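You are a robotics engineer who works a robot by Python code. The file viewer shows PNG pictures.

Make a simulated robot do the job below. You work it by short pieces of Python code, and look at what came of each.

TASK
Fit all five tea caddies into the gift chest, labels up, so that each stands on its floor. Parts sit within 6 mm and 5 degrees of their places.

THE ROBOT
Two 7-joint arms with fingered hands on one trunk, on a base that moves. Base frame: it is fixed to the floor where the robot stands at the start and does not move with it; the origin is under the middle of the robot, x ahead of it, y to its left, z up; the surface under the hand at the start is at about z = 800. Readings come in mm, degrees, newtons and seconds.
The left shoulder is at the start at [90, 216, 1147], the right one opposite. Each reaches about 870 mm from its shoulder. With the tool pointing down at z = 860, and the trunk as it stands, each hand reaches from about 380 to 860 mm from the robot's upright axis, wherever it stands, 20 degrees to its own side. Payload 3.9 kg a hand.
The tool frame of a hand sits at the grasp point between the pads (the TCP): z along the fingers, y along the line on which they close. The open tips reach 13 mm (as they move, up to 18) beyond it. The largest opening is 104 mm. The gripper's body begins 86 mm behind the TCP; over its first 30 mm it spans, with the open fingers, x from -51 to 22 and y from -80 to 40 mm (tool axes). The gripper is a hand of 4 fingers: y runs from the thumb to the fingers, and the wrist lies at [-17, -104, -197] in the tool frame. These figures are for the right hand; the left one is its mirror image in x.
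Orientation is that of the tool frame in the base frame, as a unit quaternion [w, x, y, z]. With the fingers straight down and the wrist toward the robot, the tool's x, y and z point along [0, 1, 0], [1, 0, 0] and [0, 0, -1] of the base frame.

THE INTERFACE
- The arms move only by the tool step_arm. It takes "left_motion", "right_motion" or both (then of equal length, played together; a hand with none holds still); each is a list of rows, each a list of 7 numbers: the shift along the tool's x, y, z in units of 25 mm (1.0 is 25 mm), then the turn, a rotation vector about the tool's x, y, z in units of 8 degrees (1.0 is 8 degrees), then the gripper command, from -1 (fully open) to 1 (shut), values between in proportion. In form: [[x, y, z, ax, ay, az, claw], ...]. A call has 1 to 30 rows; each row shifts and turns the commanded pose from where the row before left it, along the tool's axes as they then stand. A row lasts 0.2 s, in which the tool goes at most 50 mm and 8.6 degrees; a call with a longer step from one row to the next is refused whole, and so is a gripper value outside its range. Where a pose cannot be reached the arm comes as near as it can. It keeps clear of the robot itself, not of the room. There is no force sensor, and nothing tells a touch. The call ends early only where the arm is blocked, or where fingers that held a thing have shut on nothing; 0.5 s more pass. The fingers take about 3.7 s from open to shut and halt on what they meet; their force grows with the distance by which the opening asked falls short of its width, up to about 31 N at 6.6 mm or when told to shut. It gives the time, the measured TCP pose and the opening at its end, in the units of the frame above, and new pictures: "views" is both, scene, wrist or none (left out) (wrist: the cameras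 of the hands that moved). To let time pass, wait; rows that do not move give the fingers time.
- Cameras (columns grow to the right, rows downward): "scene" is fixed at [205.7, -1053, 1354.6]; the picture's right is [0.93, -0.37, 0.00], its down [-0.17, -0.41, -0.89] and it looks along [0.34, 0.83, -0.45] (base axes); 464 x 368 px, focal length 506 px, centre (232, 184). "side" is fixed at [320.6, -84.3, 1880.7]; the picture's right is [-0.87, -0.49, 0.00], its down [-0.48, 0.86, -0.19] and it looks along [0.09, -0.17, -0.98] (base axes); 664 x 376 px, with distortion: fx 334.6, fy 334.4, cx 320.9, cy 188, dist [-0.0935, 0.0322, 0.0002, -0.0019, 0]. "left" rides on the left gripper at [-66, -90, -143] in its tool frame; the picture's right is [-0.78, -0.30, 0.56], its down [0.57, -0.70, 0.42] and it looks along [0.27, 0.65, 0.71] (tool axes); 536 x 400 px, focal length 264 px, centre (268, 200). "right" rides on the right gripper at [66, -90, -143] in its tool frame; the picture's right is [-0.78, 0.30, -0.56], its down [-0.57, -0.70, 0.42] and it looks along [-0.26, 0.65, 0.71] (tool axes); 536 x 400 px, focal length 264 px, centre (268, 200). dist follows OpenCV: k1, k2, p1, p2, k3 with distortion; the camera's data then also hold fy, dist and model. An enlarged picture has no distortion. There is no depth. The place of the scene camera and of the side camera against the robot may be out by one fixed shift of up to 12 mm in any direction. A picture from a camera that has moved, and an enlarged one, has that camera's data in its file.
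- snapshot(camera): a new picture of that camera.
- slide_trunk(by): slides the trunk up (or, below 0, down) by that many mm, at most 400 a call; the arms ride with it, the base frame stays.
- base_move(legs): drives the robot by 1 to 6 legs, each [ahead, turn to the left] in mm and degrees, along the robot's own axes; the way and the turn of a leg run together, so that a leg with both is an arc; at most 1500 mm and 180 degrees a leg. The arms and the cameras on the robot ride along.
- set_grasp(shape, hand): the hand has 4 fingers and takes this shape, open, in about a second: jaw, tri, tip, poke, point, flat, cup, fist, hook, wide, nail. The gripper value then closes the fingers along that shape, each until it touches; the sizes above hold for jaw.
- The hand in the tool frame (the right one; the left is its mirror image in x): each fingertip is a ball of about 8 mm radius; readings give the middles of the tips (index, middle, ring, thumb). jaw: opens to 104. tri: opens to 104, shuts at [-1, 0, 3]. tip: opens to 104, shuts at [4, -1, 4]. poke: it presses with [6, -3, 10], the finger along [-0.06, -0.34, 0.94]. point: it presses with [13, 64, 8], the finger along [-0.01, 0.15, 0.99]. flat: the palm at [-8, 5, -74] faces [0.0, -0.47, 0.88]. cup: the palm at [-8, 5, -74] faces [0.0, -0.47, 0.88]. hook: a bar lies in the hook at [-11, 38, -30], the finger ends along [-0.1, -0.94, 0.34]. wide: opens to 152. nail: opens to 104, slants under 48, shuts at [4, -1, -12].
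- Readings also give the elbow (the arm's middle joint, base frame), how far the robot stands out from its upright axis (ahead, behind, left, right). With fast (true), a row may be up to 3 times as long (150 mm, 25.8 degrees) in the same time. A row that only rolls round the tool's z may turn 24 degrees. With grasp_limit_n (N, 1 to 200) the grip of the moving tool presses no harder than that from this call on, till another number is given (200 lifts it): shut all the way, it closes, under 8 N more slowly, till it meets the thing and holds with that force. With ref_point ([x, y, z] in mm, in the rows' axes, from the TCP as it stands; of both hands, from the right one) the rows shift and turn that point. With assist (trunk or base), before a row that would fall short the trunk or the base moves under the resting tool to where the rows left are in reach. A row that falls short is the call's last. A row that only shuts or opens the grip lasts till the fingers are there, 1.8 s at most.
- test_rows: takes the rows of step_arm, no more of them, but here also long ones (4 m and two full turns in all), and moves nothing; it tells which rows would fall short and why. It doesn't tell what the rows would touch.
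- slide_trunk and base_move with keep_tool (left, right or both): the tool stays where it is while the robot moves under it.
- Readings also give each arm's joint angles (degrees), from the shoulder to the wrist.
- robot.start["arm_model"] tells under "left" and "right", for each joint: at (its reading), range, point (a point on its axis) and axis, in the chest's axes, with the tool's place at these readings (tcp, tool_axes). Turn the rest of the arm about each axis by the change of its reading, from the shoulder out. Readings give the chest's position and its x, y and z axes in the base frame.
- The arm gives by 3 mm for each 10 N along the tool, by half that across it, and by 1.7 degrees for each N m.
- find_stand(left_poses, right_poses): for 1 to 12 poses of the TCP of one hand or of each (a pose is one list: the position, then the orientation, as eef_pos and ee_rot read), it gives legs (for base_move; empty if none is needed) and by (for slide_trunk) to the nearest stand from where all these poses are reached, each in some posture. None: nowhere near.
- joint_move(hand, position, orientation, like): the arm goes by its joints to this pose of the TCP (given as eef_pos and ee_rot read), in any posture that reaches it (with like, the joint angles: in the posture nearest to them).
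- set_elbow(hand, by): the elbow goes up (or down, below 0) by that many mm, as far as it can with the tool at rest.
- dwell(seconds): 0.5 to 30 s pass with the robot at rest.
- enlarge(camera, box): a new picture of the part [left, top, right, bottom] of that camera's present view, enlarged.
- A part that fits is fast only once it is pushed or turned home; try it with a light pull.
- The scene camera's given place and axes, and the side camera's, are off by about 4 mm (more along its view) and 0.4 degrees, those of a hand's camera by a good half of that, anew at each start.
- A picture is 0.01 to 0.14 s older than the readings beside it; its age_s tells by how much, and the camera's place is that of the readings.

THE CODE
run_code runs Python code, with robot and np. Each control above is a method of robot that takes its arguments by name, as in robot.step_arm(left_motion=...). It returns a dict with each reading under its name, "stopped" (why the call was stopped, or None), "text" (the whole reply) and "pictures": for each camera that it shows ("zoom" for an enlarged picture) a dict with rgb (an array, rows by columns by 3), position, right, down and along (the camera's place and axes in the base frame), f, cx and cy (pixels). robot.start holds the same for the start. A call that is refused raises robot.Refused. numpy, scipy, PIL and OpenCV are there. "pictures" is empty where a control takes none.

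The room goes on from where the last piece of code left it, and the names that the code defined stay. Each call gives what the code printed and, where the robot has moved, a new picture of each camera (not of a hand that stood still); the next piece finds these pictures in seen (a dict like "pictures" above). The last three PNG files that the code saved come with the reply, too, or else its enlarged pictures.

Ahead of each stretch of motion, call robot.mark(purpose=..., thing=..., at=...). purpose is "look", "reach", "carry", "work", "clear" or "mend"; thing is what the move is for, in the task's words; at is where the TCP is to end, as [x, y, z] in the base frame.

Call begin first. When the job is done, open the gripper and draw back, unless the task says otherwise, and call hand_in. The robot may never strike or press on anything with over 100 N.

Request:
begin()

```text
The code runs in /workdir/runs/start0.
clock: 0.0
left_eef_pos: [545.2, -27.0, 1137.7]
left_ee_rot: [0.0, 0.707, 0.707, 0.0]
left_gripper_width: 103.9
left_shape: jaw
left_fingertips: [[-12.1, 58.9, 3.6], [11.6, 59.6, 3.6], [34.9, 60.3, -0.2], [-0.3, -60.2, 1.2]]
left_joint angles: [101.3, 46.0, -59.9, 89.0, -105.9, 93.8, -117.3]
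left_elbow: [347.0, 311.4, 1245.5]
right_eef_pos: [405.9, -451.4, 1126.9]
right_ee_rot: [0.0, 0.706, 0.708, 0.0]
right_gripper_width: 103.6
right_shape: jaw
right_fingertips: [[12.7, 59.1, 3.5], [-10.8, 59.9, 3.7], [-35.1, 58.6, -0.7], [0.7, -60.3, 0.5]]
right_joint angles: [4.1, 66.9, 46.8, 126.8, 80.0, -110.6, 20.8]
right_elbow: [105.2, -498.3, 1029.2]
trunk travel left (down, up): [-577.0, 363.0]
robot x, y, heading: [-1.5, 1.7, -0.1]
stands out: [622.0, 235.0, 378.0, 568.0]
chest position: [-0.4, 0.2, 1123.9]
chest axes: [[1.0, 0.0, -0.0002], [0.0, 1.0, 0.0001], [0.0002, -0.0001, 1.0]]
at 0 s; pictures: scene, right, left, side
```

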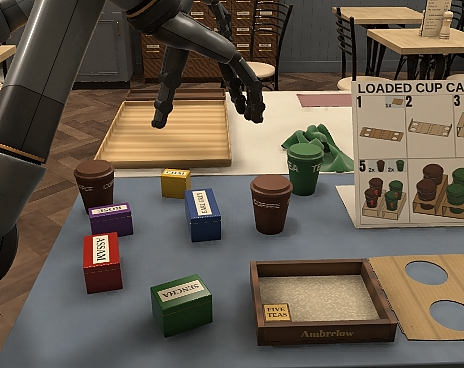

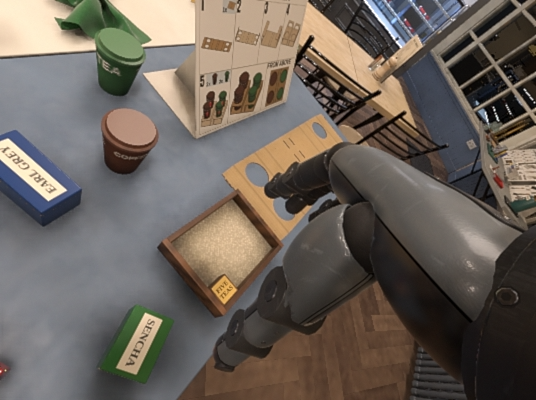

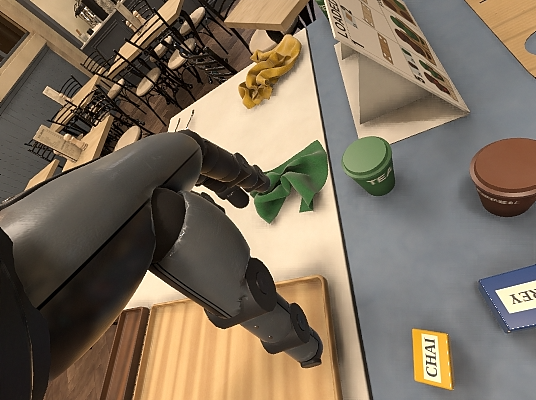

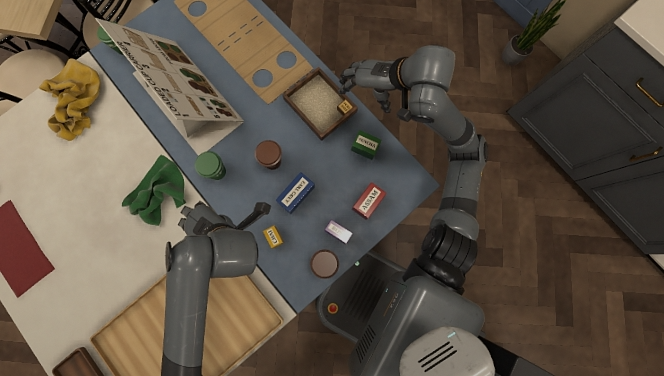

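```python
from PIL import Image
import os
print(robot.start.keys())
for k,v in robot.start['pictures'].items():
    print(k,{kk:(vv if kk!='rgb' else vv.shape) for kk,vv in v.items()})
print(robot.start['arm_model'])
def save(p,name,scale=1):
    im=Image.fromarray(np.asarray(p['rgb']).astype(np.uint8))
    if scale!=1: im=im.resize((int(im.width*scale),int(im.height*scale)),Image.LANCZOS)
    im.save(name)
Z={}
def zoom(cam,box,name):
    r=robot.enlarge(camera=cam,box=box)
    p=r['pictures']['zoom']; Z[name]=p
    save(p,name+'.png')
    print(name,{kk:(vv if kk!='rgb' else vv.shape) for kk,vv in p.items()})
    return p
zoom('scene',[235,235,415,360],'sc_chest')
zoom('side',[270,55,380,150],'si_chest')
zoom('side',[245,115,405,285],'si_cads')
```

```text
dict_keys(['stopped', 'text', 'clock', 'left_eef_pos', 'left_ee_rot', 'left_gripper_width', 'left_shape', 'left_fingertips', 'left_joint angles', 'left_elbow', 'right_eef_pos', 'right_ee_rot', 'right_gripper_width', 'right_shape', 'right_fingertips', 'right_joint angles', 'right_elbow', 'trunk travel left (down, up)', 'robot x, y, heading', 'stands out', 'chest position', 'chest axes', 'pictures', 'arm_model'])
scene {'position': array([  205.7, -1053. ,  1354.6]), 'right': array([ 0.9271, -0.3748,  0.    ]), 'down': array([-0.1674, -0.4141, -0.8947]), 'along': array([ 0.3353,  0.8295, -0.4466]), 'f': 505.5, 'cx': 232.0, 'cy': 184.0, 'age_s': 0.091, 'rgb': (368, 464, 3)}
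right {'position': array([ 314. , -384.4, 1271.6]), 'right': array([ 0.2962, -0.776 ,  0.5569]), 'down': array([-0.7019, -0.5723, -0.4242]), 'along': array([ 0.6478, -0.2652, -0.7142]), 'f': 264.1, 'cx': 268.0, 'cy': 200.0, 'age_s': 0.021, 'rgb': (400, 536, 3)}
left {'position': array([ 456.1,  -93.5, 1279.2]), 'right': array([-0.2971, -0.7757, -0.5567]), 'down': array([-0.701 ,  0.5731, -0.4243]), 'along': array([ 0.6483,  0.2642, -0.7141]), 'f': 264.1, 'cx': 268.0, 'cy': 200.0, 'age_s': 0.024, 'rgb': (400, 536, 3)}
side {'position': array([ 320.6,  -84.3, 1880.7]), 'right': array([-0.8723, -0.4891,  0.    ]), 'down': array([-0.4802,  0.8564, -0.1898]), 'along': array([ 0.0928, -0.1656, -0.9818]), 'f': 334.6, 'cx': 320.9, 'cy': 188.0, 'fy': 334.4, 'dist': array([-0.0935,  0.0322,  0.0002, -0.0019,  0.    ]), 'model': 'radial', 'age_s': 0.113, 'rgb': (376, 664, 3)}
{'left': {'at': [101.32, 46.0, -59.91, 89.02, -105.91, 93.85, -117.31], 'range': [[-66.0, 170.0], [-23.0, 147.0], [-147.0, 147.0], [2.0, 144.0], [-164.0, 164.0], [-115.0, 115.0], [-172.0, 172.0]], 'point': [[69.8, 153.7, 0.1], [90.0, 215.9, 23.5], [164.5, 251.5, 50.1], [347.6, 307.8, 121.9], [408.5, 223.7, 166.8], [440.2, -10.0, 210.1], [473.3, -10.0, 166.2]], 'axis': [[0.0, -0.9554, -0.2954], [-0.1964, -0.2896, 0.9368], [-0.8591, -0.4096, -0.3068], [0.4069, -0.1831, -0.8949], [-0.3251, 0.8865, -0.3292], [0.7095, 0.4588, 0.5349], [-0.6021, 0.0, 0.7985]], 'slides': [False, False, False, False, False, False, False], 'tcp': [544.7, -26.8, 13.6], 'tool_axes': [[0.0, 1.0, -0.0001], [1.0, 0.0, 0.0003], [0.0003, -0.0001, -1.0]]}, 'right': {'at': [4.1, 66.87, 46.79, 126.75, 80.04, -110.57, 20.77], 'range': [[-66.0, 170.0], [-23.0, 147.0], [-147.0, 147.0], [2.0, 144.0], [-164.0, 164.0], [-115.0, 115.0], [-172.0, 172.0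]], 'point': [[69.8, -153.4, 0.1], [71.3, -222.9, 0.2], [75.3, -302.6, -33.8], [103.8, -496.8, -91.6], [169.6, -487.4, -0.1], [300.0, -468.0, 200.2], [333.1, -468.0, 156.3]], 'axis': [[0.0, -0.9553, 0.2957], [-0.9974, -0.0211, -0.0684], [0.0463, -0.9192, -0.391], [-0.7644, -0.2846, 0.5785], [0.4876, 0.332, 0.8075], [0.2833, -0.935, 0.2134], [0.6018, 0.0001, -0.7986]], 'slides': [False, False, False, False, False, False, False], 'tcp': [404.5, -451.2, 3.7], 'tool_axes': [[-0.0001, 1.0, 0.0001], [1.0, 0.0001, 0.0], [0.0, 0.0001, -1.0]]}}
sc_chest {'position': array([  205.7, -1053. ,  1354.6]), 'right': array([ 0.9271, -0.3748,  0.    ]), 'down': array([-0.1674, -0.4141, -0.8947]), 'along': array([ 0.3353,  0.8295, -0.4466]), 'f': 1303.2, 'cx': -7.7, 'cy': -106.3, 'age_s': 0.091, 'rgb': (368, 464, 3)}
si_chest {'position': array([ 320.6,  -84.3, 1880.7]), 'right': array([-0.8723, -0.4891,  0.    ]), 'down': array([-0.4802,  0.8564, -0.1898]), 'along': array([ 0.0928, -0.1656, -0.9818]), 'f': 1293.4, 'cx': 315.0, 'cy': 523.8, 'age_s': 0.113, 'rgb': (377, 664, 3)}
si_cads {'position': array([ 320.6,  -84.3, 1880.7]), 'right': array([-0.8723, -0.4891,  0.    ]), 'down': array([-0.4802,  0.8564, -0.1898]), 'along': array([ 0.0928, -0.1656, -0.9818]), 'f': 731.6, 'cx': 322.3, 'cy': 161.4, 'age_s': 0.113, 'rgb': (377, 664, 3)}
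at 0 s; pictures: sc_chest.png, si_chest.png, si_cads.png
```

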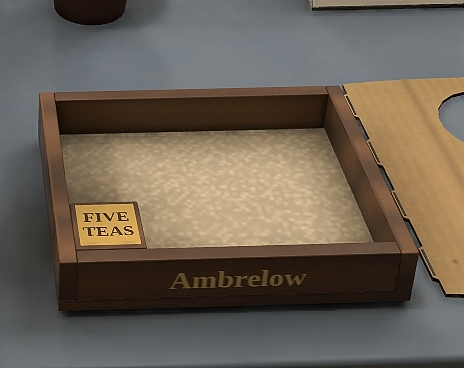

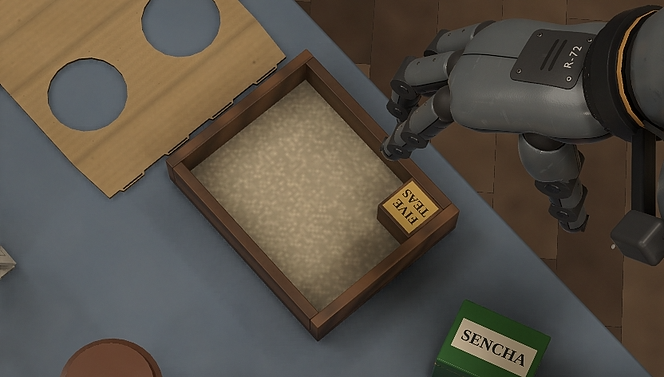

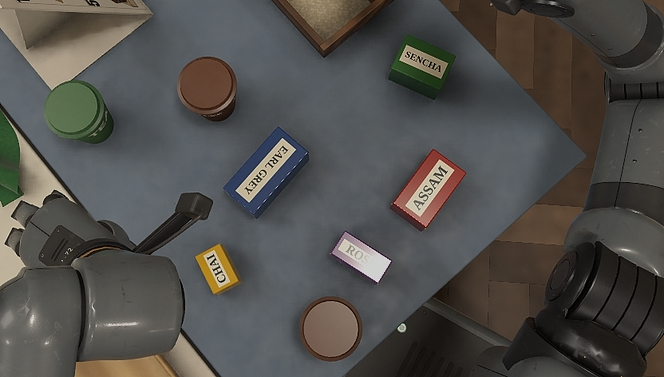

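```python
def zoom(cam,box,name,scale=2):
    r=robot.enlarge(camera=cam,box=box)
    p=r['pictures']['zoom']; Z[name]=p
    save(p,name+'.png',scale)
    print(name,p['f'],p['cx'],p['cy'],p['rgb'].shape)
    return p
zoom('scene',[245,245,405,355],'sc_chest')
zoom('side',[275,65,367,143],'si_chest')
zoom('right',[150,183,290,323],'r_chest')
```

```text
sc_chest 1466.1 -37.7 -152.4 (368, 464, 3)
si_chest 1579.6 330.9 589.6 (377, 664, 3)
r_chest 754.4 405.1 48.6 (400, 536, 3)
at 0 s; pictures: sc_chest.png, si_chest.png, r_chest.png
```

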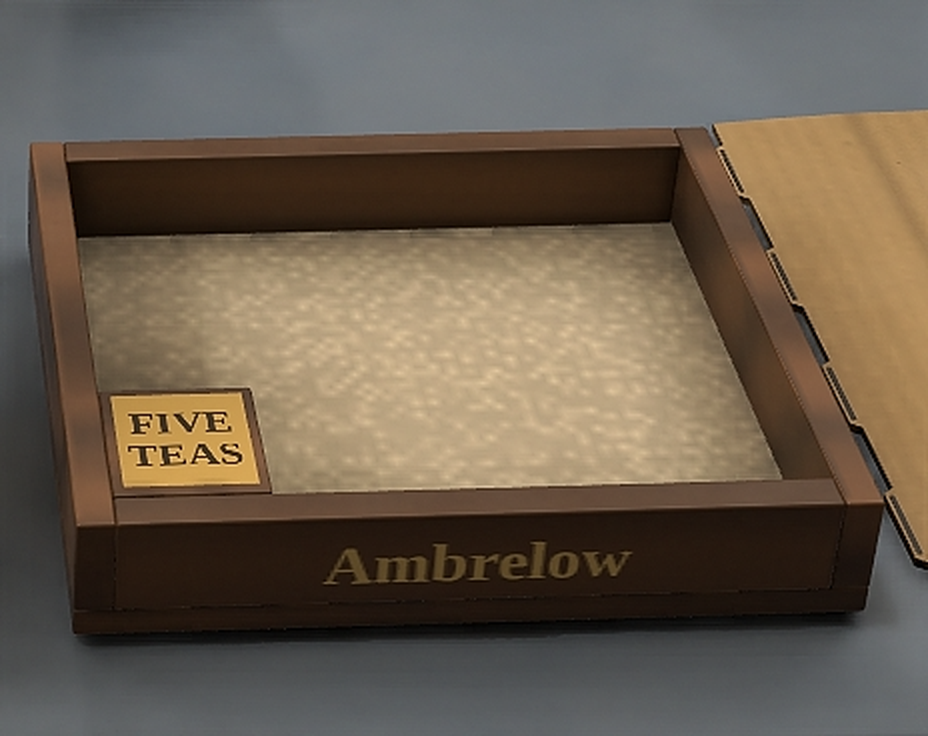

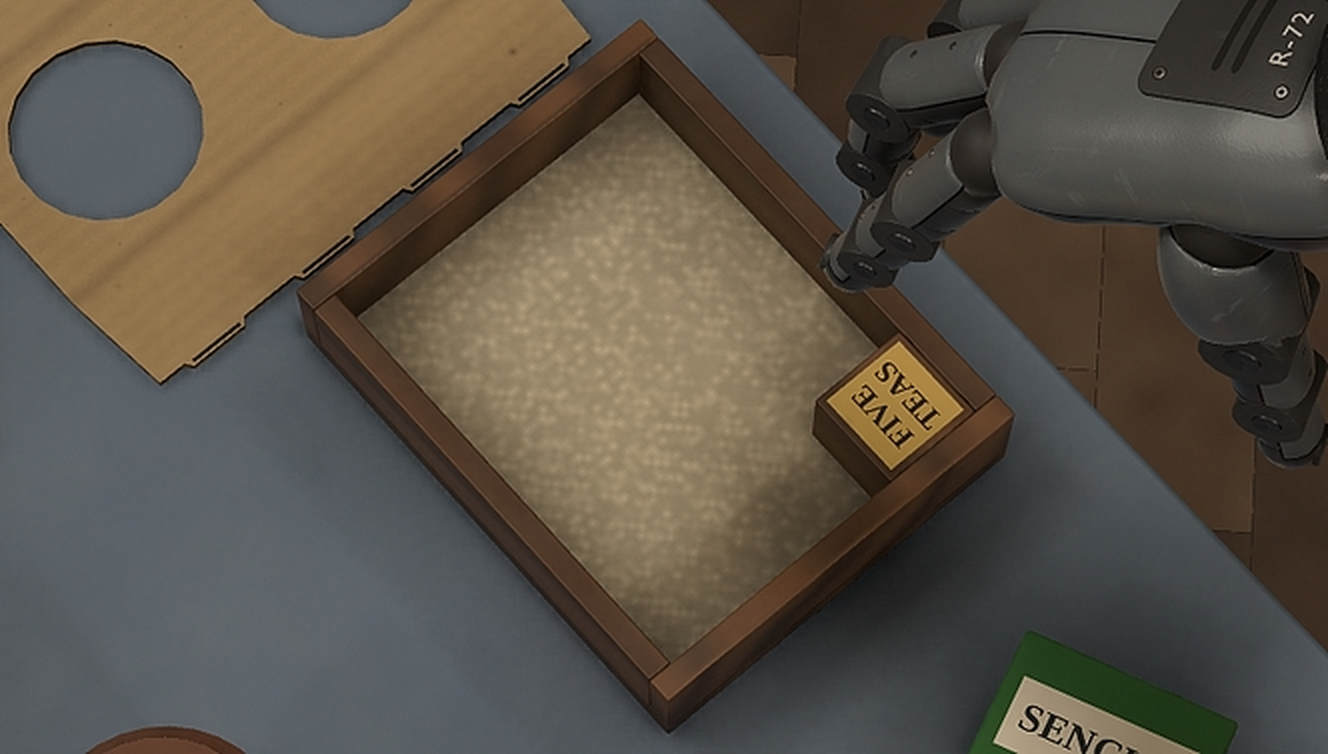

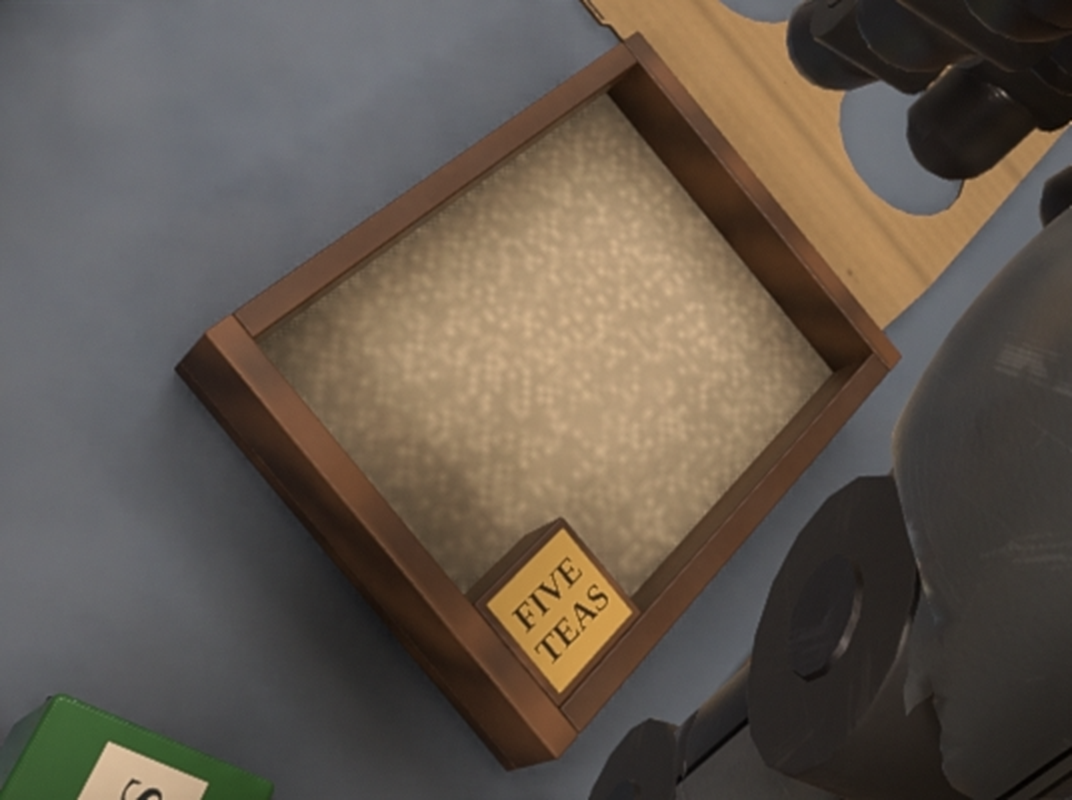

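```python
zoom('scene',[140,268,228,342],'sc_green')
zoom('scene',[60,195,170,298],'sc_redpur')
zoom('scene',[145,162,245,246],'sc_blueyel')
```

```text
sc_green 2514.0 470.7 -417.7 (368, 464, 3)
sc_redpur 1806.2 650.0 -39.3 (368, 464, 3)
sc_blueyel 2214.7 394.1 96.4 (368, 464, 3)
at 0 s; pictures: sc_green.png, sc_redpur.png, sc_blueyel.png
```

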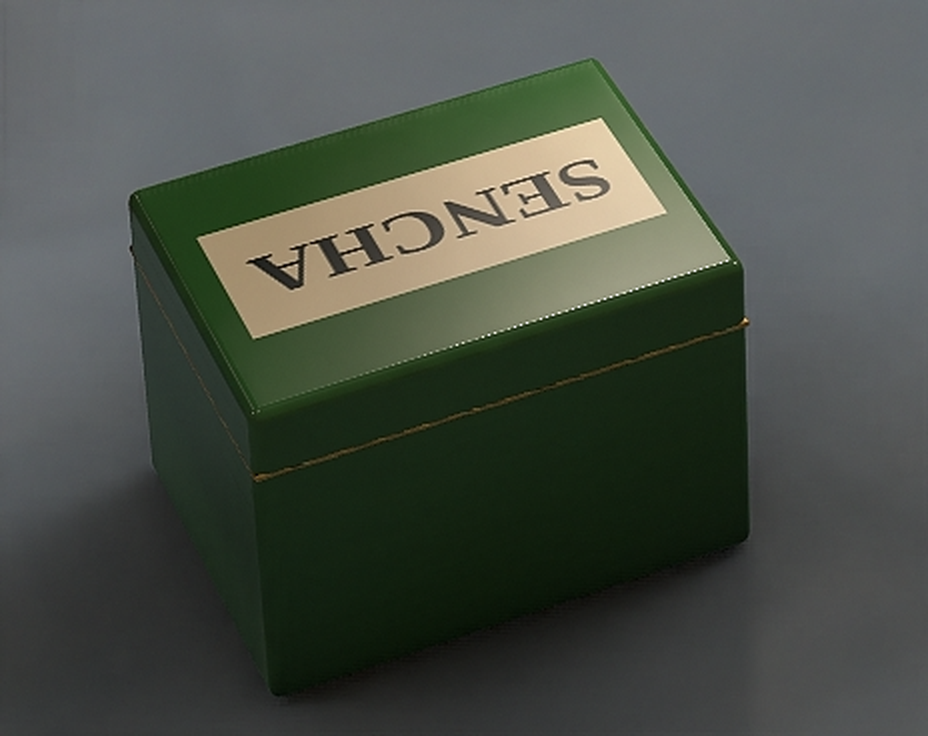

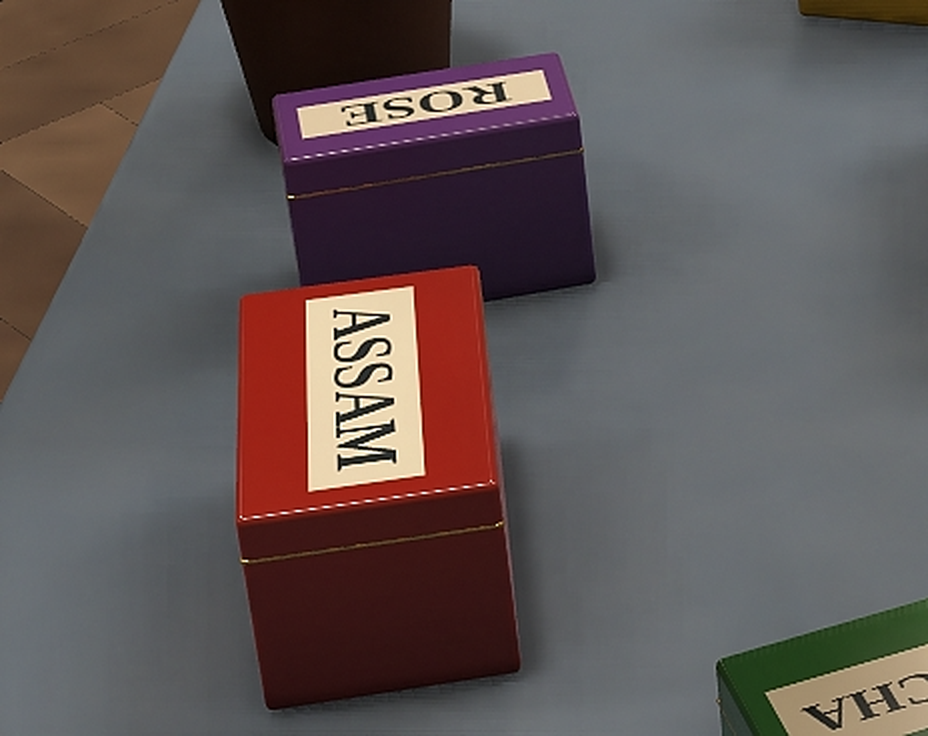

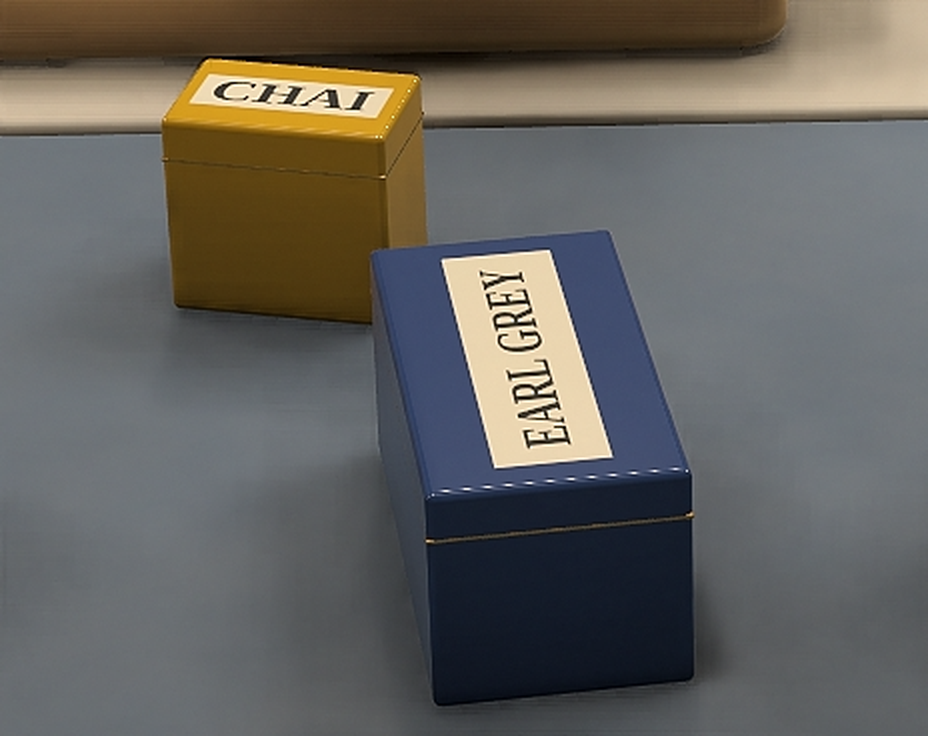

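```python
zoom('side',[330,115,400,178],'si_green')
zoom('side',[315,178,395,248],'si_redpur')
zoom('side',[255,168,325,252],'si_blueyel')
```

```text
si_green 1973.9 69.2 435.6 (377, 664, 3)
si_redpur 1785.1 148.3 53.7 (377, 664, 3)
si_blueyel 1492.0 470.4 89.4 (377, 664, 3)
at 0 s; pictures: si_green.png, si_redpur.png, si_blueyel.png
```

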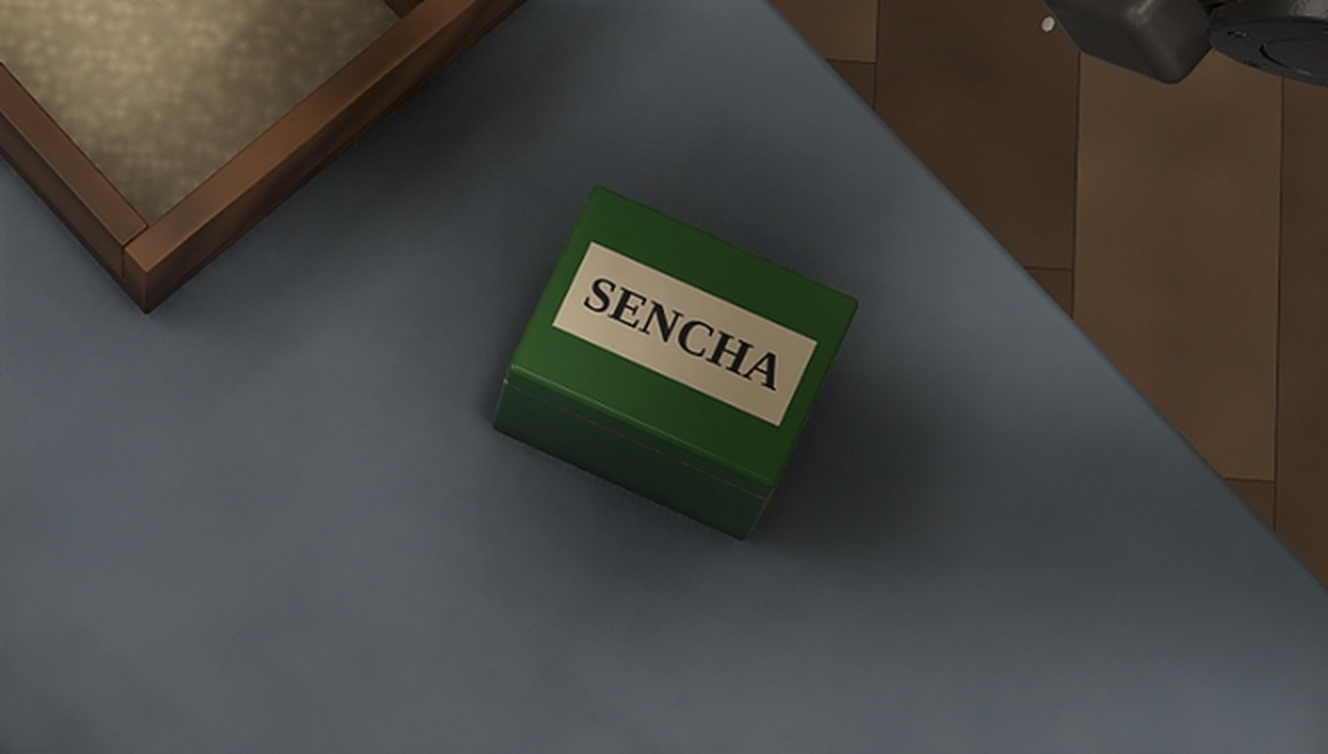

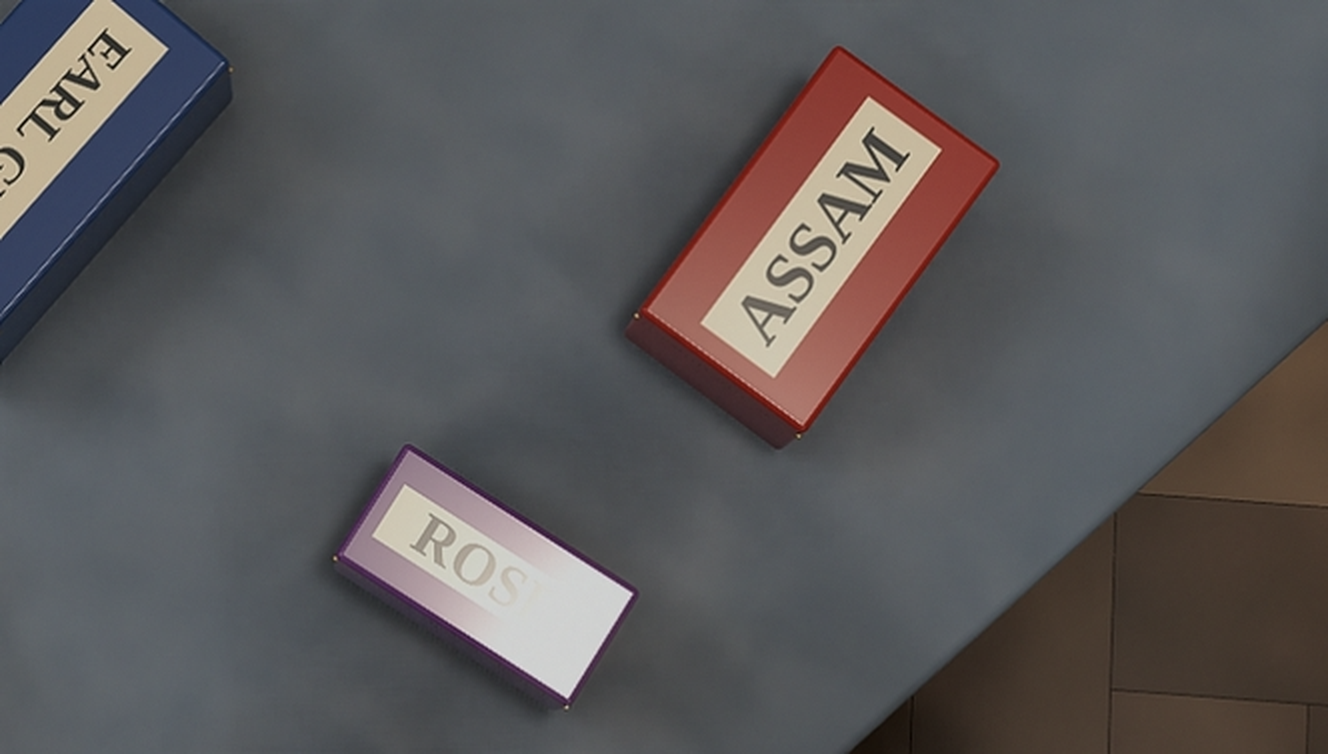

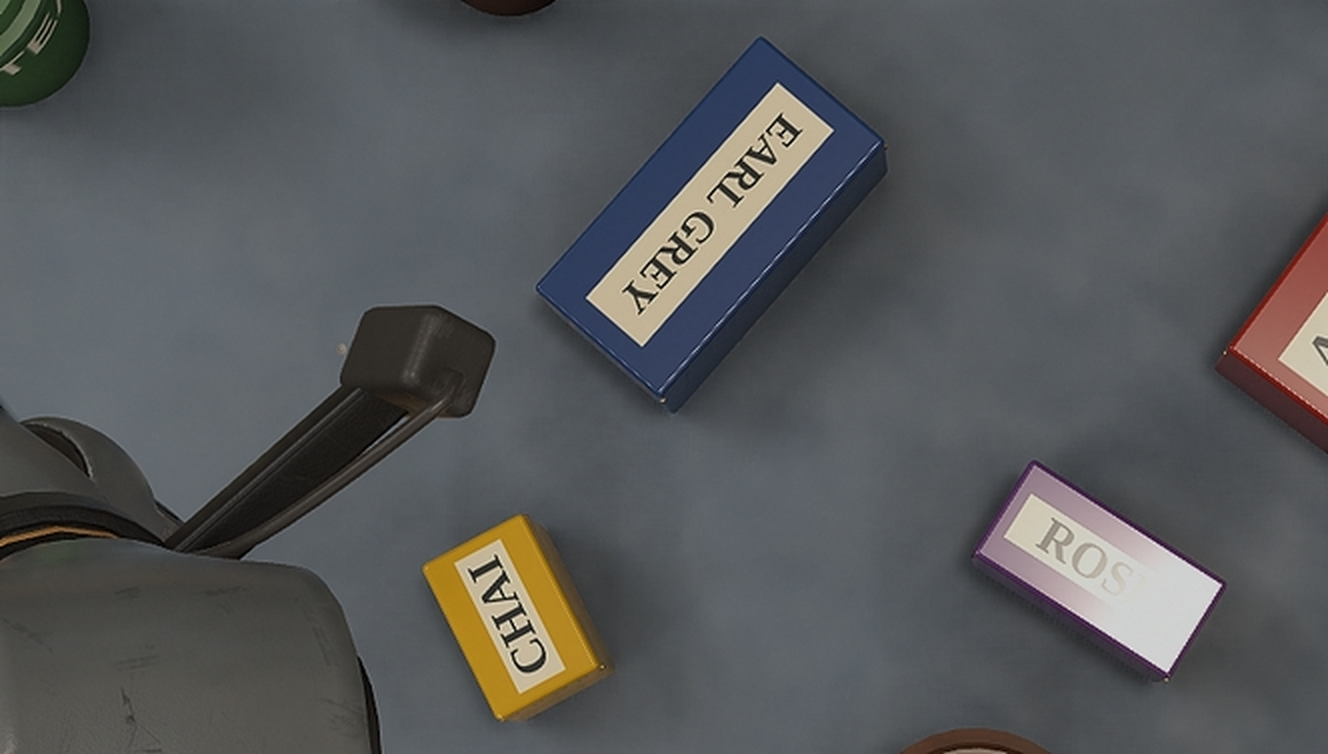

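```python
zoom('right',[85,295,190,390],'r_green')
zoom('right',[0,120,130,235],'r_blue')
zoom('left',[385,260,536,400],'l_blueyel')
```

```text
r_green 1111.8 817.5 -400.0 (400, 536, 3)
r_blue 918.5 932.2 278.3 (400, 536, 3)
l_blueyel 754.4 -229.7 -171.4 (400, 536, 3)
at 0 s; pictures: r_green.png, r_blue.png, l_blueyel.png
```

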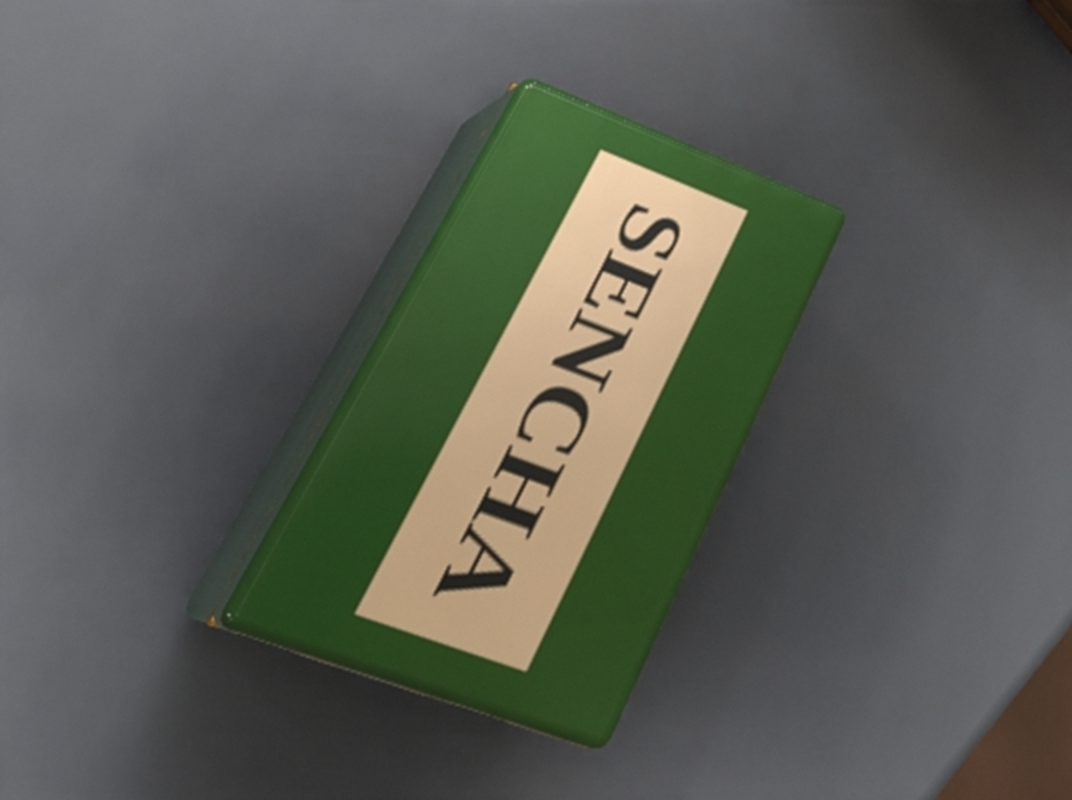

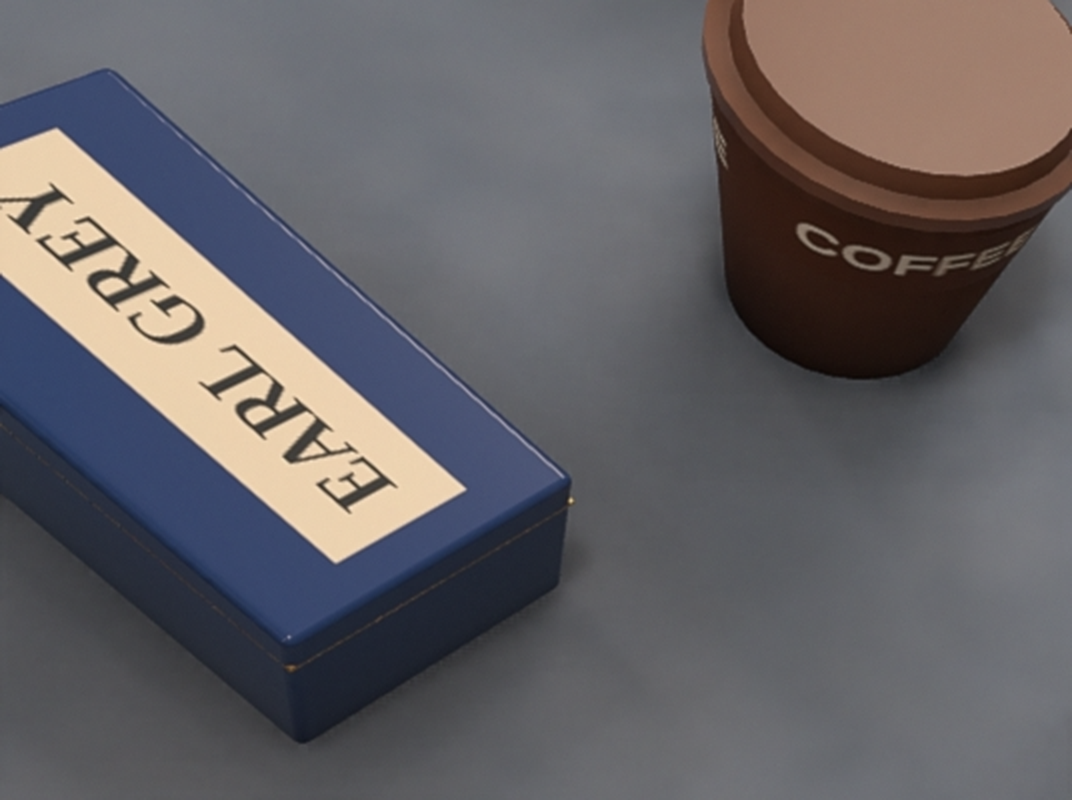

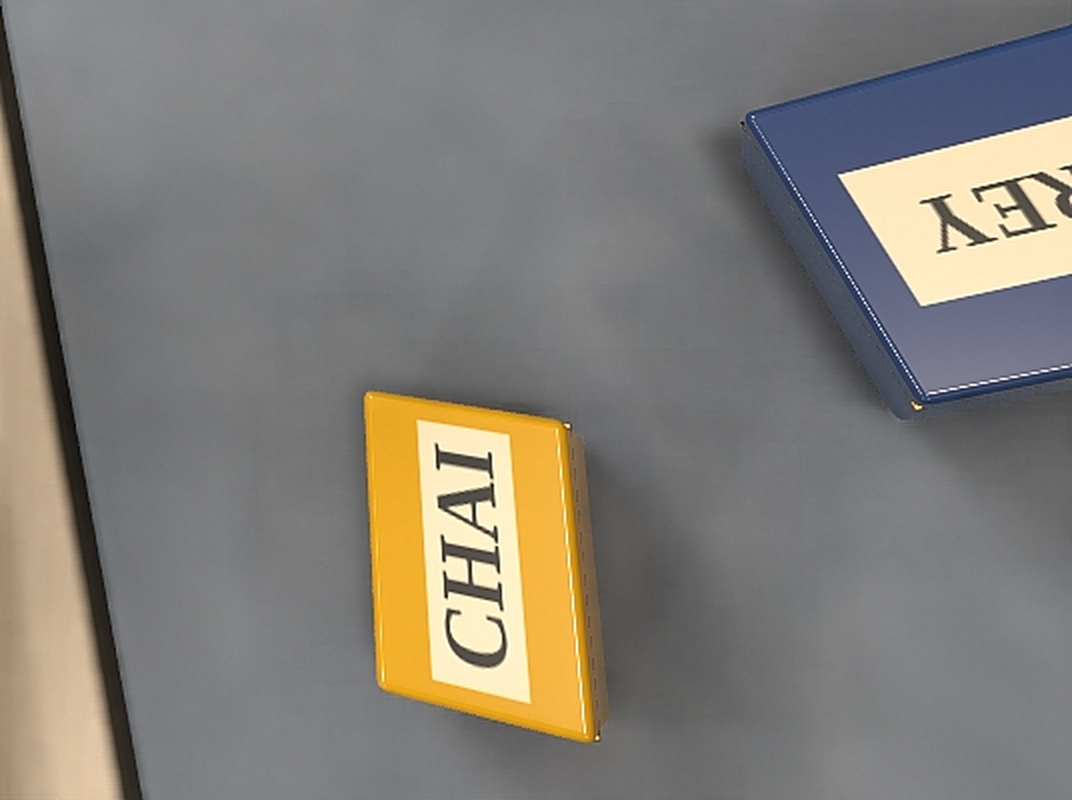

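```python
from scipy.spatial.transform import Rotation as Rot
from scipy.optimize import least_squares
import cv2
from scipy import ndimage as ndi
CAM={}
for n in Z: CAM[n]={'sc':'scene','si':'side','r':'right','l':'left'}[n.split('_')[0]]
def camRT(name,P):
    p=Z[name]; c=CAM[name]
    R=np.stack([p['right'],p['down'],p['along']],1)
    U,_,Vt=np.linalg.svd(R); R=U@Vt
    d=P['cam_'+c]
    pos=p['position']+R@d[:3]
    if c in('scene','side'): pos=pos+P['shift']
    R=R@Rot.from_rotvec(np.radians(d[3:])).as_matrix()
    k='jit_'+str(p.get('pose',''))
    if k in P:
        pos=pos+P[k][:3]; R=Rot.from_rotvec(np.radians(P[k][3:])).as_matrix()@R
    return pos,R
def proj(name,X,P):
    p=Z[name]; pos,R=camRT(name,P)
    q=(np.atleast_2d(X)-pos)@R
    return np.stack([p['f']*q[:,0]/q[:,2]+p['cx'],p['f']*q[:,1]/q[:,2]+p['cy']],1)
def back(name,uv,z,P):
    p=Z[name]; pos,R=camRT(name,P)
    uv=np.atleast_2d(uv)
    d=np.stack([(uv[:,0]-p['cx'])/p['f'],(uv[:,1]-p['cy'])/p['f'],np.ones(len(uv))],1)@R.T
    return pos+d*((z-pos[2])/d[:,2])[:,None]
def R2(a):
    a=np.radians(a); return np.array([[np.cos(a),-np.sin(a)],[np.sin(a),np.cos(a)]])
S={'TL':(-1,1),'TR':(1,1),'BR':(1,-1),'BL':(-1,-1)}
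def pt(obj,kind,c,P):
    s=np.array(S[c],float)
    if obj.startswith('chest'):
        pose=P['pose_'+obj]; Li,Wi,t,bu,bv,hr,hf,hb=P['dim_chest']; z0=P['z0'][0]
        if kind=='out': l=s*[Li/2+t,Wi/2+t]; z=z0+hr
        if kind=='in': l=s*[Li/2,Wi/2]; z=z0+hr
        if kind=='floor': l=s*[Li/2,Wi/2]; z=z0+hf
        if kind=='blk': l=np.array([-Li/2+bu/2,-Wi/2+bv/2])+s*[bu/2,bv/2]; z=z0+hb
        if kind=='lab': l=np.array([-Li/2+bu/2,-Wi/2+bv/2])+s*P['lab_chest']/2; z=z0+hb+0.3
    else:
        pose=P['pose_'+obj]; L,W,l_,w_=P['dim_'+obj.rstrip('0123456789')]; z0=P['z0'][0]; H,hs=P['H']
        if obj[-1].isdigit(): z0=z0+P['dim_chest'][6]
        if kind=='lab': l=s*[l_/2,w_/2]; z=z0+H+0.2
        if kind=='top': l=s*[L/2-0.7,W/2-0.7]; z=z0+H-0.7
        if kind=='seam': l=s*[L/2,W/2]; z=z0+hs
        if kind=='bot': l=s*[L/2-.7,W/2-.7]; z=z0+.7
    return np.r_[pose[:2]+R2(pose[2])@l,z]
OBS=[]
def add(name,obj,kind,sig=1.0,**kw):
    for c,uv in kw.items(): OBS.append((name,obj,kind,c,np.array(uv)/2.,sig))
add('sc_green','green','lab',TL=(666,212),TR=(252,338),BR=(197,237),BL=(601,118))
add('si_green','green','lab',TL=(591,242),TR=(817,342),BR=(779,426),BL=(553,325))
add('r_green','green','lab',TL=(747,211),TR=(527,671),BR=(354,613),BL=(601,150))
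add('sc_redpur','red','lab',TL=(413,286),TR=(425,474),BR=(309,491),BL=(306,300))
add('sc_redpur','pur','lab',TL=(551,99),TR=(302,138),BR=(297,107),BL=(542,70))
add('si_redpur','red','lab',TL=(701,324),TR=(868,97),BR=(941,150),BL=(775,377))
add('si_redpur','pur','lab',TL=(404,485),BL=(373,534))
add('sc_blueyel','blue','lab',TL=(495,468),TR=(441,259),BR=(550,249),BL=(613,456))
add('sc_blueyel','yel','lab',TL=(208,74),TR=(394,88),BR=(378,118),BL=(188,103))
add('si_blueyel','blue','lab',TL=(833,131),TR=(642,346),BR=(586,297),BL=(778,83))
add('si_blueyel','yel','lab',TL=(520,693),TR=(455,561),BR=(499,539),BL=(565,671))
add('r_blue','blue','lab',TL=(336,563),BL=(466,490),BR=(57,128))
add('l_blueyel','yel','lab',TL=(433,679),TR=(417,420),BR=(509,435),BL=(531,703))
add('l_blueyel','blue','lab',TR=(921,306),BR=(837,174))
add('sc_green','green','seam',TL=(748,322),TR=(257,479),BR=(131,248))
add('sc_green','green','bot',2,TL=(748,540),TR=(275,696))
add('sc_green','green','top',2,TL=(741,263),TR=(253,415),BR=(131,194),BL=(595,58))
add('si_green','green','top',2,TL=(597,185),TR=(858,301),BR=(775,484),BL=(511,367))
add('si_green','green','seam',BL=(506,381),BR=(769,498))
add('r_green','green','seam',BL=(513,85),BR=(210,623))
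add('r_green','green','top',2,TL=(845,211),TR=(605,747),BR=(224,622),BL=(527,80))
add('sc_redpur','red','seam',TR=(502,524),BR=(241,562))
add('sc_redpur','red','top',2,TL=(477,266),TR=(496,484),BR=(239,521),BL=(241,296))
add('sc_redpur','red','bot',2,TR=(520,669),BR=(267,709))
add('si_redpur','red','seam',TL=(635,316),BL=(799,437))
add('si_redpur','red','top',2,TR=(837,46),BR=(999,164))
add('sc_redpur','pur','seam',TL=(584,149),TR=(289,198))
add('sc_redpur','pur','top',2,TL=(578,115),TR=(284,161),BR=(274,95),BL=(557,53))
add('sc_redpur','pur','bot',2,TL=(595,281))
add('si_redpur','pur','seam',BL=(334,559),BR=(567,709))
add('si_redpur','pur','top',2,TL=(408,444),TR=(638,593))
add('sc_blueyel','blue','seam',TL=(427,541),BL=(693,515))
add('sc_blueyel','blue','top',2,TL=(427,498),BL=(690,470),TR=(372,251),BR=(608,230))
add('sc_blueyel','blue','bot',2,TL=(436,705),BL=(693,678))
add('si_blueyel','blue','seam',TL=(886,148),TR=(663,401))
add('si_blueyel','blue','top',2,BL=(761,37),BR=(537,289))
add('r_blue','blue','seam',TL=(291,668),BL=(572,501))
add('l_blueyel','blue','seam',TR=(917,408),BR=(742,125))
add('sc_blueyel','yel','seam',BL=(163,159),BR=(384,178),TR=(424,113))
add('sc_blueyel','yel','top',2,TL=(205,58),TR=(420,75),BL=(163,119))
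add('sc_blueyel','yel','bot',2,BL=(175,306))
add('si_blueyel','yel','top',2,TL=(501,720),TR=(423,567),BR=(524,515),BL=(600,667))
add('l_blueyel','yel','seam',BR=(570,424),BL=(599,740))
add('l_blueyel','yel','top',2,TR=(366,392),TL=(379,688))
add('sc_chest','chest','out',TL=(30,143),TR=(706,127),BR=(884,502),BL=(76,526))
add('sc_chest','chest','in',TL=(67,162),TR=(680,146),BR=(835,479),BL=(113,497))
add('sc_chest','chest','floor',TR=(671,221))
add('sc_chest','chest','blk',TR=(250,388),BR=(271,491))
add('sc_chest','chest','lab',TL=(110,396),TR=(242,393),BR=(260,483),BL=(123,487))
add('si_chest','chest','out',BR=(641,20),BL=(1014,415),TL=(669,702),TR=(298,291))
add('si_chest','chest','in',BR=(641,53),BL=(975,412),TL=(669,664),TR=(335,294))
add('si_chest','chest','floor',BR=(639,93))
add('si_chest','chest','blk',TR=(820,400),BR=(901,334),TL=(893,479))
add('si_chest','chest','lab',TR=(828,401),BR=(900,342),TL=(892,470),BL=(965,410))
add('r_chest','chest','out',TR=(638,32),BR=(901,356),BL=(556,758),TL=(206,333))
add('r_chest','chest','in',TR=(638,63),BR=(873,351),BL=(560,708),TL=(252,339))
add('r_chest','chest','floor',TR=(608,94),BR=(833,372))
add('r_chest','chest','blk',TR=(562,518),BR=(640,611),TL=(477,604))
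add('r_chest','chest','lab',TR=(563,528),BR=(632,611),TL=(486,604),BL=(561,694))
P={'shift':np.zeros(3),'z0':np.array([800.]),'H':np.array([58.,46.])}
for c in('scene','side','left','right'): P['cam_'+c]=np.zeros(6)
CADS=['green','red','pur','blue','yel']
for o in CADS:
    q={c:back(n,uv,858,P)[0] for n,ob,k,c,uv,s in OBS if ob==o and k=='lab' and n.startswith('sc')}
    d=q['TR']-q['TL']; P['pose_'+o]=np.r_[np.mean(list(q.values()),0)[:2],np.degrees(np.arctan2(d[1],d[0]))]
    P['dim_'+o]=np.array([80,50,60,20.])
q={c:back(n,uv,840,P)[0] for n,ob,k,c,uv,s in OBS if ob=='chest' and k=='in' and n.startswith('si')}
d=q['TR']-q['TL']; P['pose_chest']=np.r_[np.mean(list(q.values()),0)[:2],np.degrees(np.arctan2(d[1],d[0]))]
P['dim_chest']=np.array([170,140,10,38,38,40,8,40.]); P['lab_chest']=np.array([33,33.])
PRI={'shift':np.array([6,6,6.]),'cam_scene':np.array([3,3,5,.3,.3,.3]),'cam_side':np.array([3,3,5,.3,.3,.3]),'cam_left':np.array([1.7,1.7,2.5,.2,.2,.2]),'cam_right':np.array([1.7,1.7,2.5,.2,.2,.2])}
def solve(P,keys=None,obs=None,extra=None):
    keys=keys or list(P); obs=OBS if obs is None else obs
    idx=np.cumsum([0]+[len(P[k]) for k in keys])
    def un(x):
        Q=dict(P)
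        for i,k in enumerate(keys): Q[k]=x[idx[i]:idx[i+1]]
        return Q
    names=sorted(set(o[0] for o in obs)); G={n:[o for o in obs if o[0]==n] for n in names}
    def res(x):
        Q=un(x); r=[]
        for n in names:
            g=G[n]; X=np.array([pt(o[1],o[2],o[3],Q) for o in g])
            r.append(((proj(n,X,Q)-np.array([o[4] for o in g]))/(0.6*np.array([o[5] for o in g]))[:,None]).ravel())
        for k in keys:
            if k in PRI: r.append(Q[k]/PRI[k])
        if extra: r.append(extra(Q))
        return np.concatenate(r)
    s=least_squares(res,np.concatenate([P[k] for k in keys]),loss='soft_l1',f_scale=2)
    C=np.linalg.pinv(s.jac.T@s.jac); sd=un(np.sqrt(np.diag(C)))
    print('rms',np.sqrt(np.mean(s.fun**2)),'max',abs(s.fun).max())
    return un(s.x),sd
np.set_printoptions(precision=2,suppress=True,linewidth=160)
P,sd=solve(P)
for k in P: print(k,P[k],sd[k])
```

```text
rms 0.6207987376571101 max 2.410417041848329
shift [-2.59  0.31 -8.79] [2.86 3.03 3.16]
z0 [798.88] [2.79]
H [54.9  43.52] [0.35 0.31]
cam_scene [-1.78  2.25  2.83 -0.18  0.08  0.11] [2.52 2.93 3.74 0.03 0.1  0.06]
cam_side [-0.6  -1.01 -1.02 -0.09 -0.15  0.04] [2.6  2.57 3.69 0.1  0.14 0.12]
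cam_left [-0.21  1.33  0.39 -0.09 -0.02  0.07] [1.46 1.53 1.86 0.17 0.17 0.15]
cam_right [ 1.83 -0.57  0.08  0.18  0.01  0.01] [1.59 1.45 1.77 0.12 0.09 0.1 ]
pose_green [ 360.21 -454.34 -175.92] [1.69 1.74 0.13]
dim_green [78.54 58.33 66.45 26.03] [0.38 0.32 0.33 0.19]
pose_red [ 266.18 -294.33  -97.87] [1.71 1.56 0.16]
dim_red [98.41 58.71 82.96 25.99] [0.57 0.37 0.48 0.25]
pose_pur [ 303.84 -162.49  176.61] [1.69 1.63 0.24]
dim_pur [78.79 38.72 66.51 16.82] [0.46 0.45 0.41 0.42]
pose_blue [ 480.49 -203.63   78.58] [1.77 1.58 0.13]
dim_blue [118.26  58.45 100.33  26.13] [0.59 0.32 0.49 0.19]
pose_yel [470.45 -50.8  -32.74] [1.81 1.84 0.19]
dim_yel [58.77 38.84 49.8  17.29] [0.35 0.32 0.3  0.21]
pose_chest [ 565.33 -512.85  -19.93] [1.98 1.95 0.12]
dim_chest [180.85 140.74   9.72  39.37  38.87  38.33  11.93  38.99] [0.87 0.67 0.13 0.28 0.3  0.37 0.49 0.36]
lab_chest [34.2  34.13] [0.27 0.29]
at 0 s; pictures: none, as the robot has not moved
```

```python
pcs={'B':(6,3),'R':(5,3),'G':(4,3),'P':(4,2),'Y':(3,2)}
sols=[]
def rec(g,left):
    if not left: sols.append(g.copy()); return
    v,u=np.argwhere(g=='.')[0]
    for k in left:
        for a,b in (pcs[k],pcs[k][::-1]):
            if u+a<=9 and v+b<=7 and (g[v:v+b,u:u+a]=='.').all():
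                h=g.copy(); h[v:v+b,u:u+a]=k; rec(h,[x for x in left if x!=k])
g=np.full((7,9),'.'); g[:2,:2]='#'
rec(g,list(pcs))
for s in sols:
    print('\n'.join(''.join(r) for r in s[::-1])); print()
# other things
SP=robot.start['pictures']
for n,uv in dict(cupA=(207,87),cupG=(76,110),cupB=(331,328)).items():
    print(n,back('si_cads',uv,905,P))
print('table corner',back('si_cads',(586,155),799,P),back('si_cads',(345,372),799,P),back('si_cads',(436,0),799,P))
Z['sc0']=SP['scene'];CAM['sc0']='scene'
def tri(obs,P):
    A=np.zeros((3,3));b=np.zeros(3)
    for n,uv in obs:
        p=Z[n];pos,R=camRT(n,P);d=R@np.array([(uv[0]-p['cx'])/p['f'],(uv[1]-p['cy'])/p['f'],1]);d/=np.linalg.norm(d)
        M=np.eye(3)-np.outer(d,d);A+=M;b+=M@pos
    return np.linalg.solve(A,b)
print(tri([('sc0',(272,182)),('si_cads',(207,86))],P),tri([('sc0',(305,149)),('si_cads',(73,109))],P),tri([('sc0',(93,165)),('si_cads',(331,328))],P))
```

```text
RRRBBBBBB
RRRBBBBBB
RRRBBBBBB
RRRYYYGGG
RRRYYYGGG
##PPPPGGG
##PPPPGGG

cupA [[ 601.15 -258.35  905.  ]]
cupG [[ 740.71 -142.88  905.  ]]
cupB [[295.06 -59.37 905.  ]]
table corner [[  82.65 -463.67  799.  ]] [[245.54 -13.21 799.  ]] [[ 392.65 -572.8   799.  ]]
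[ 604.88 -260.88  901.74] [ 746.55 -142.42  903.38] [294.5  -59.37 907.52]
at 0 s; pictures: none, as the robot has not moved
```

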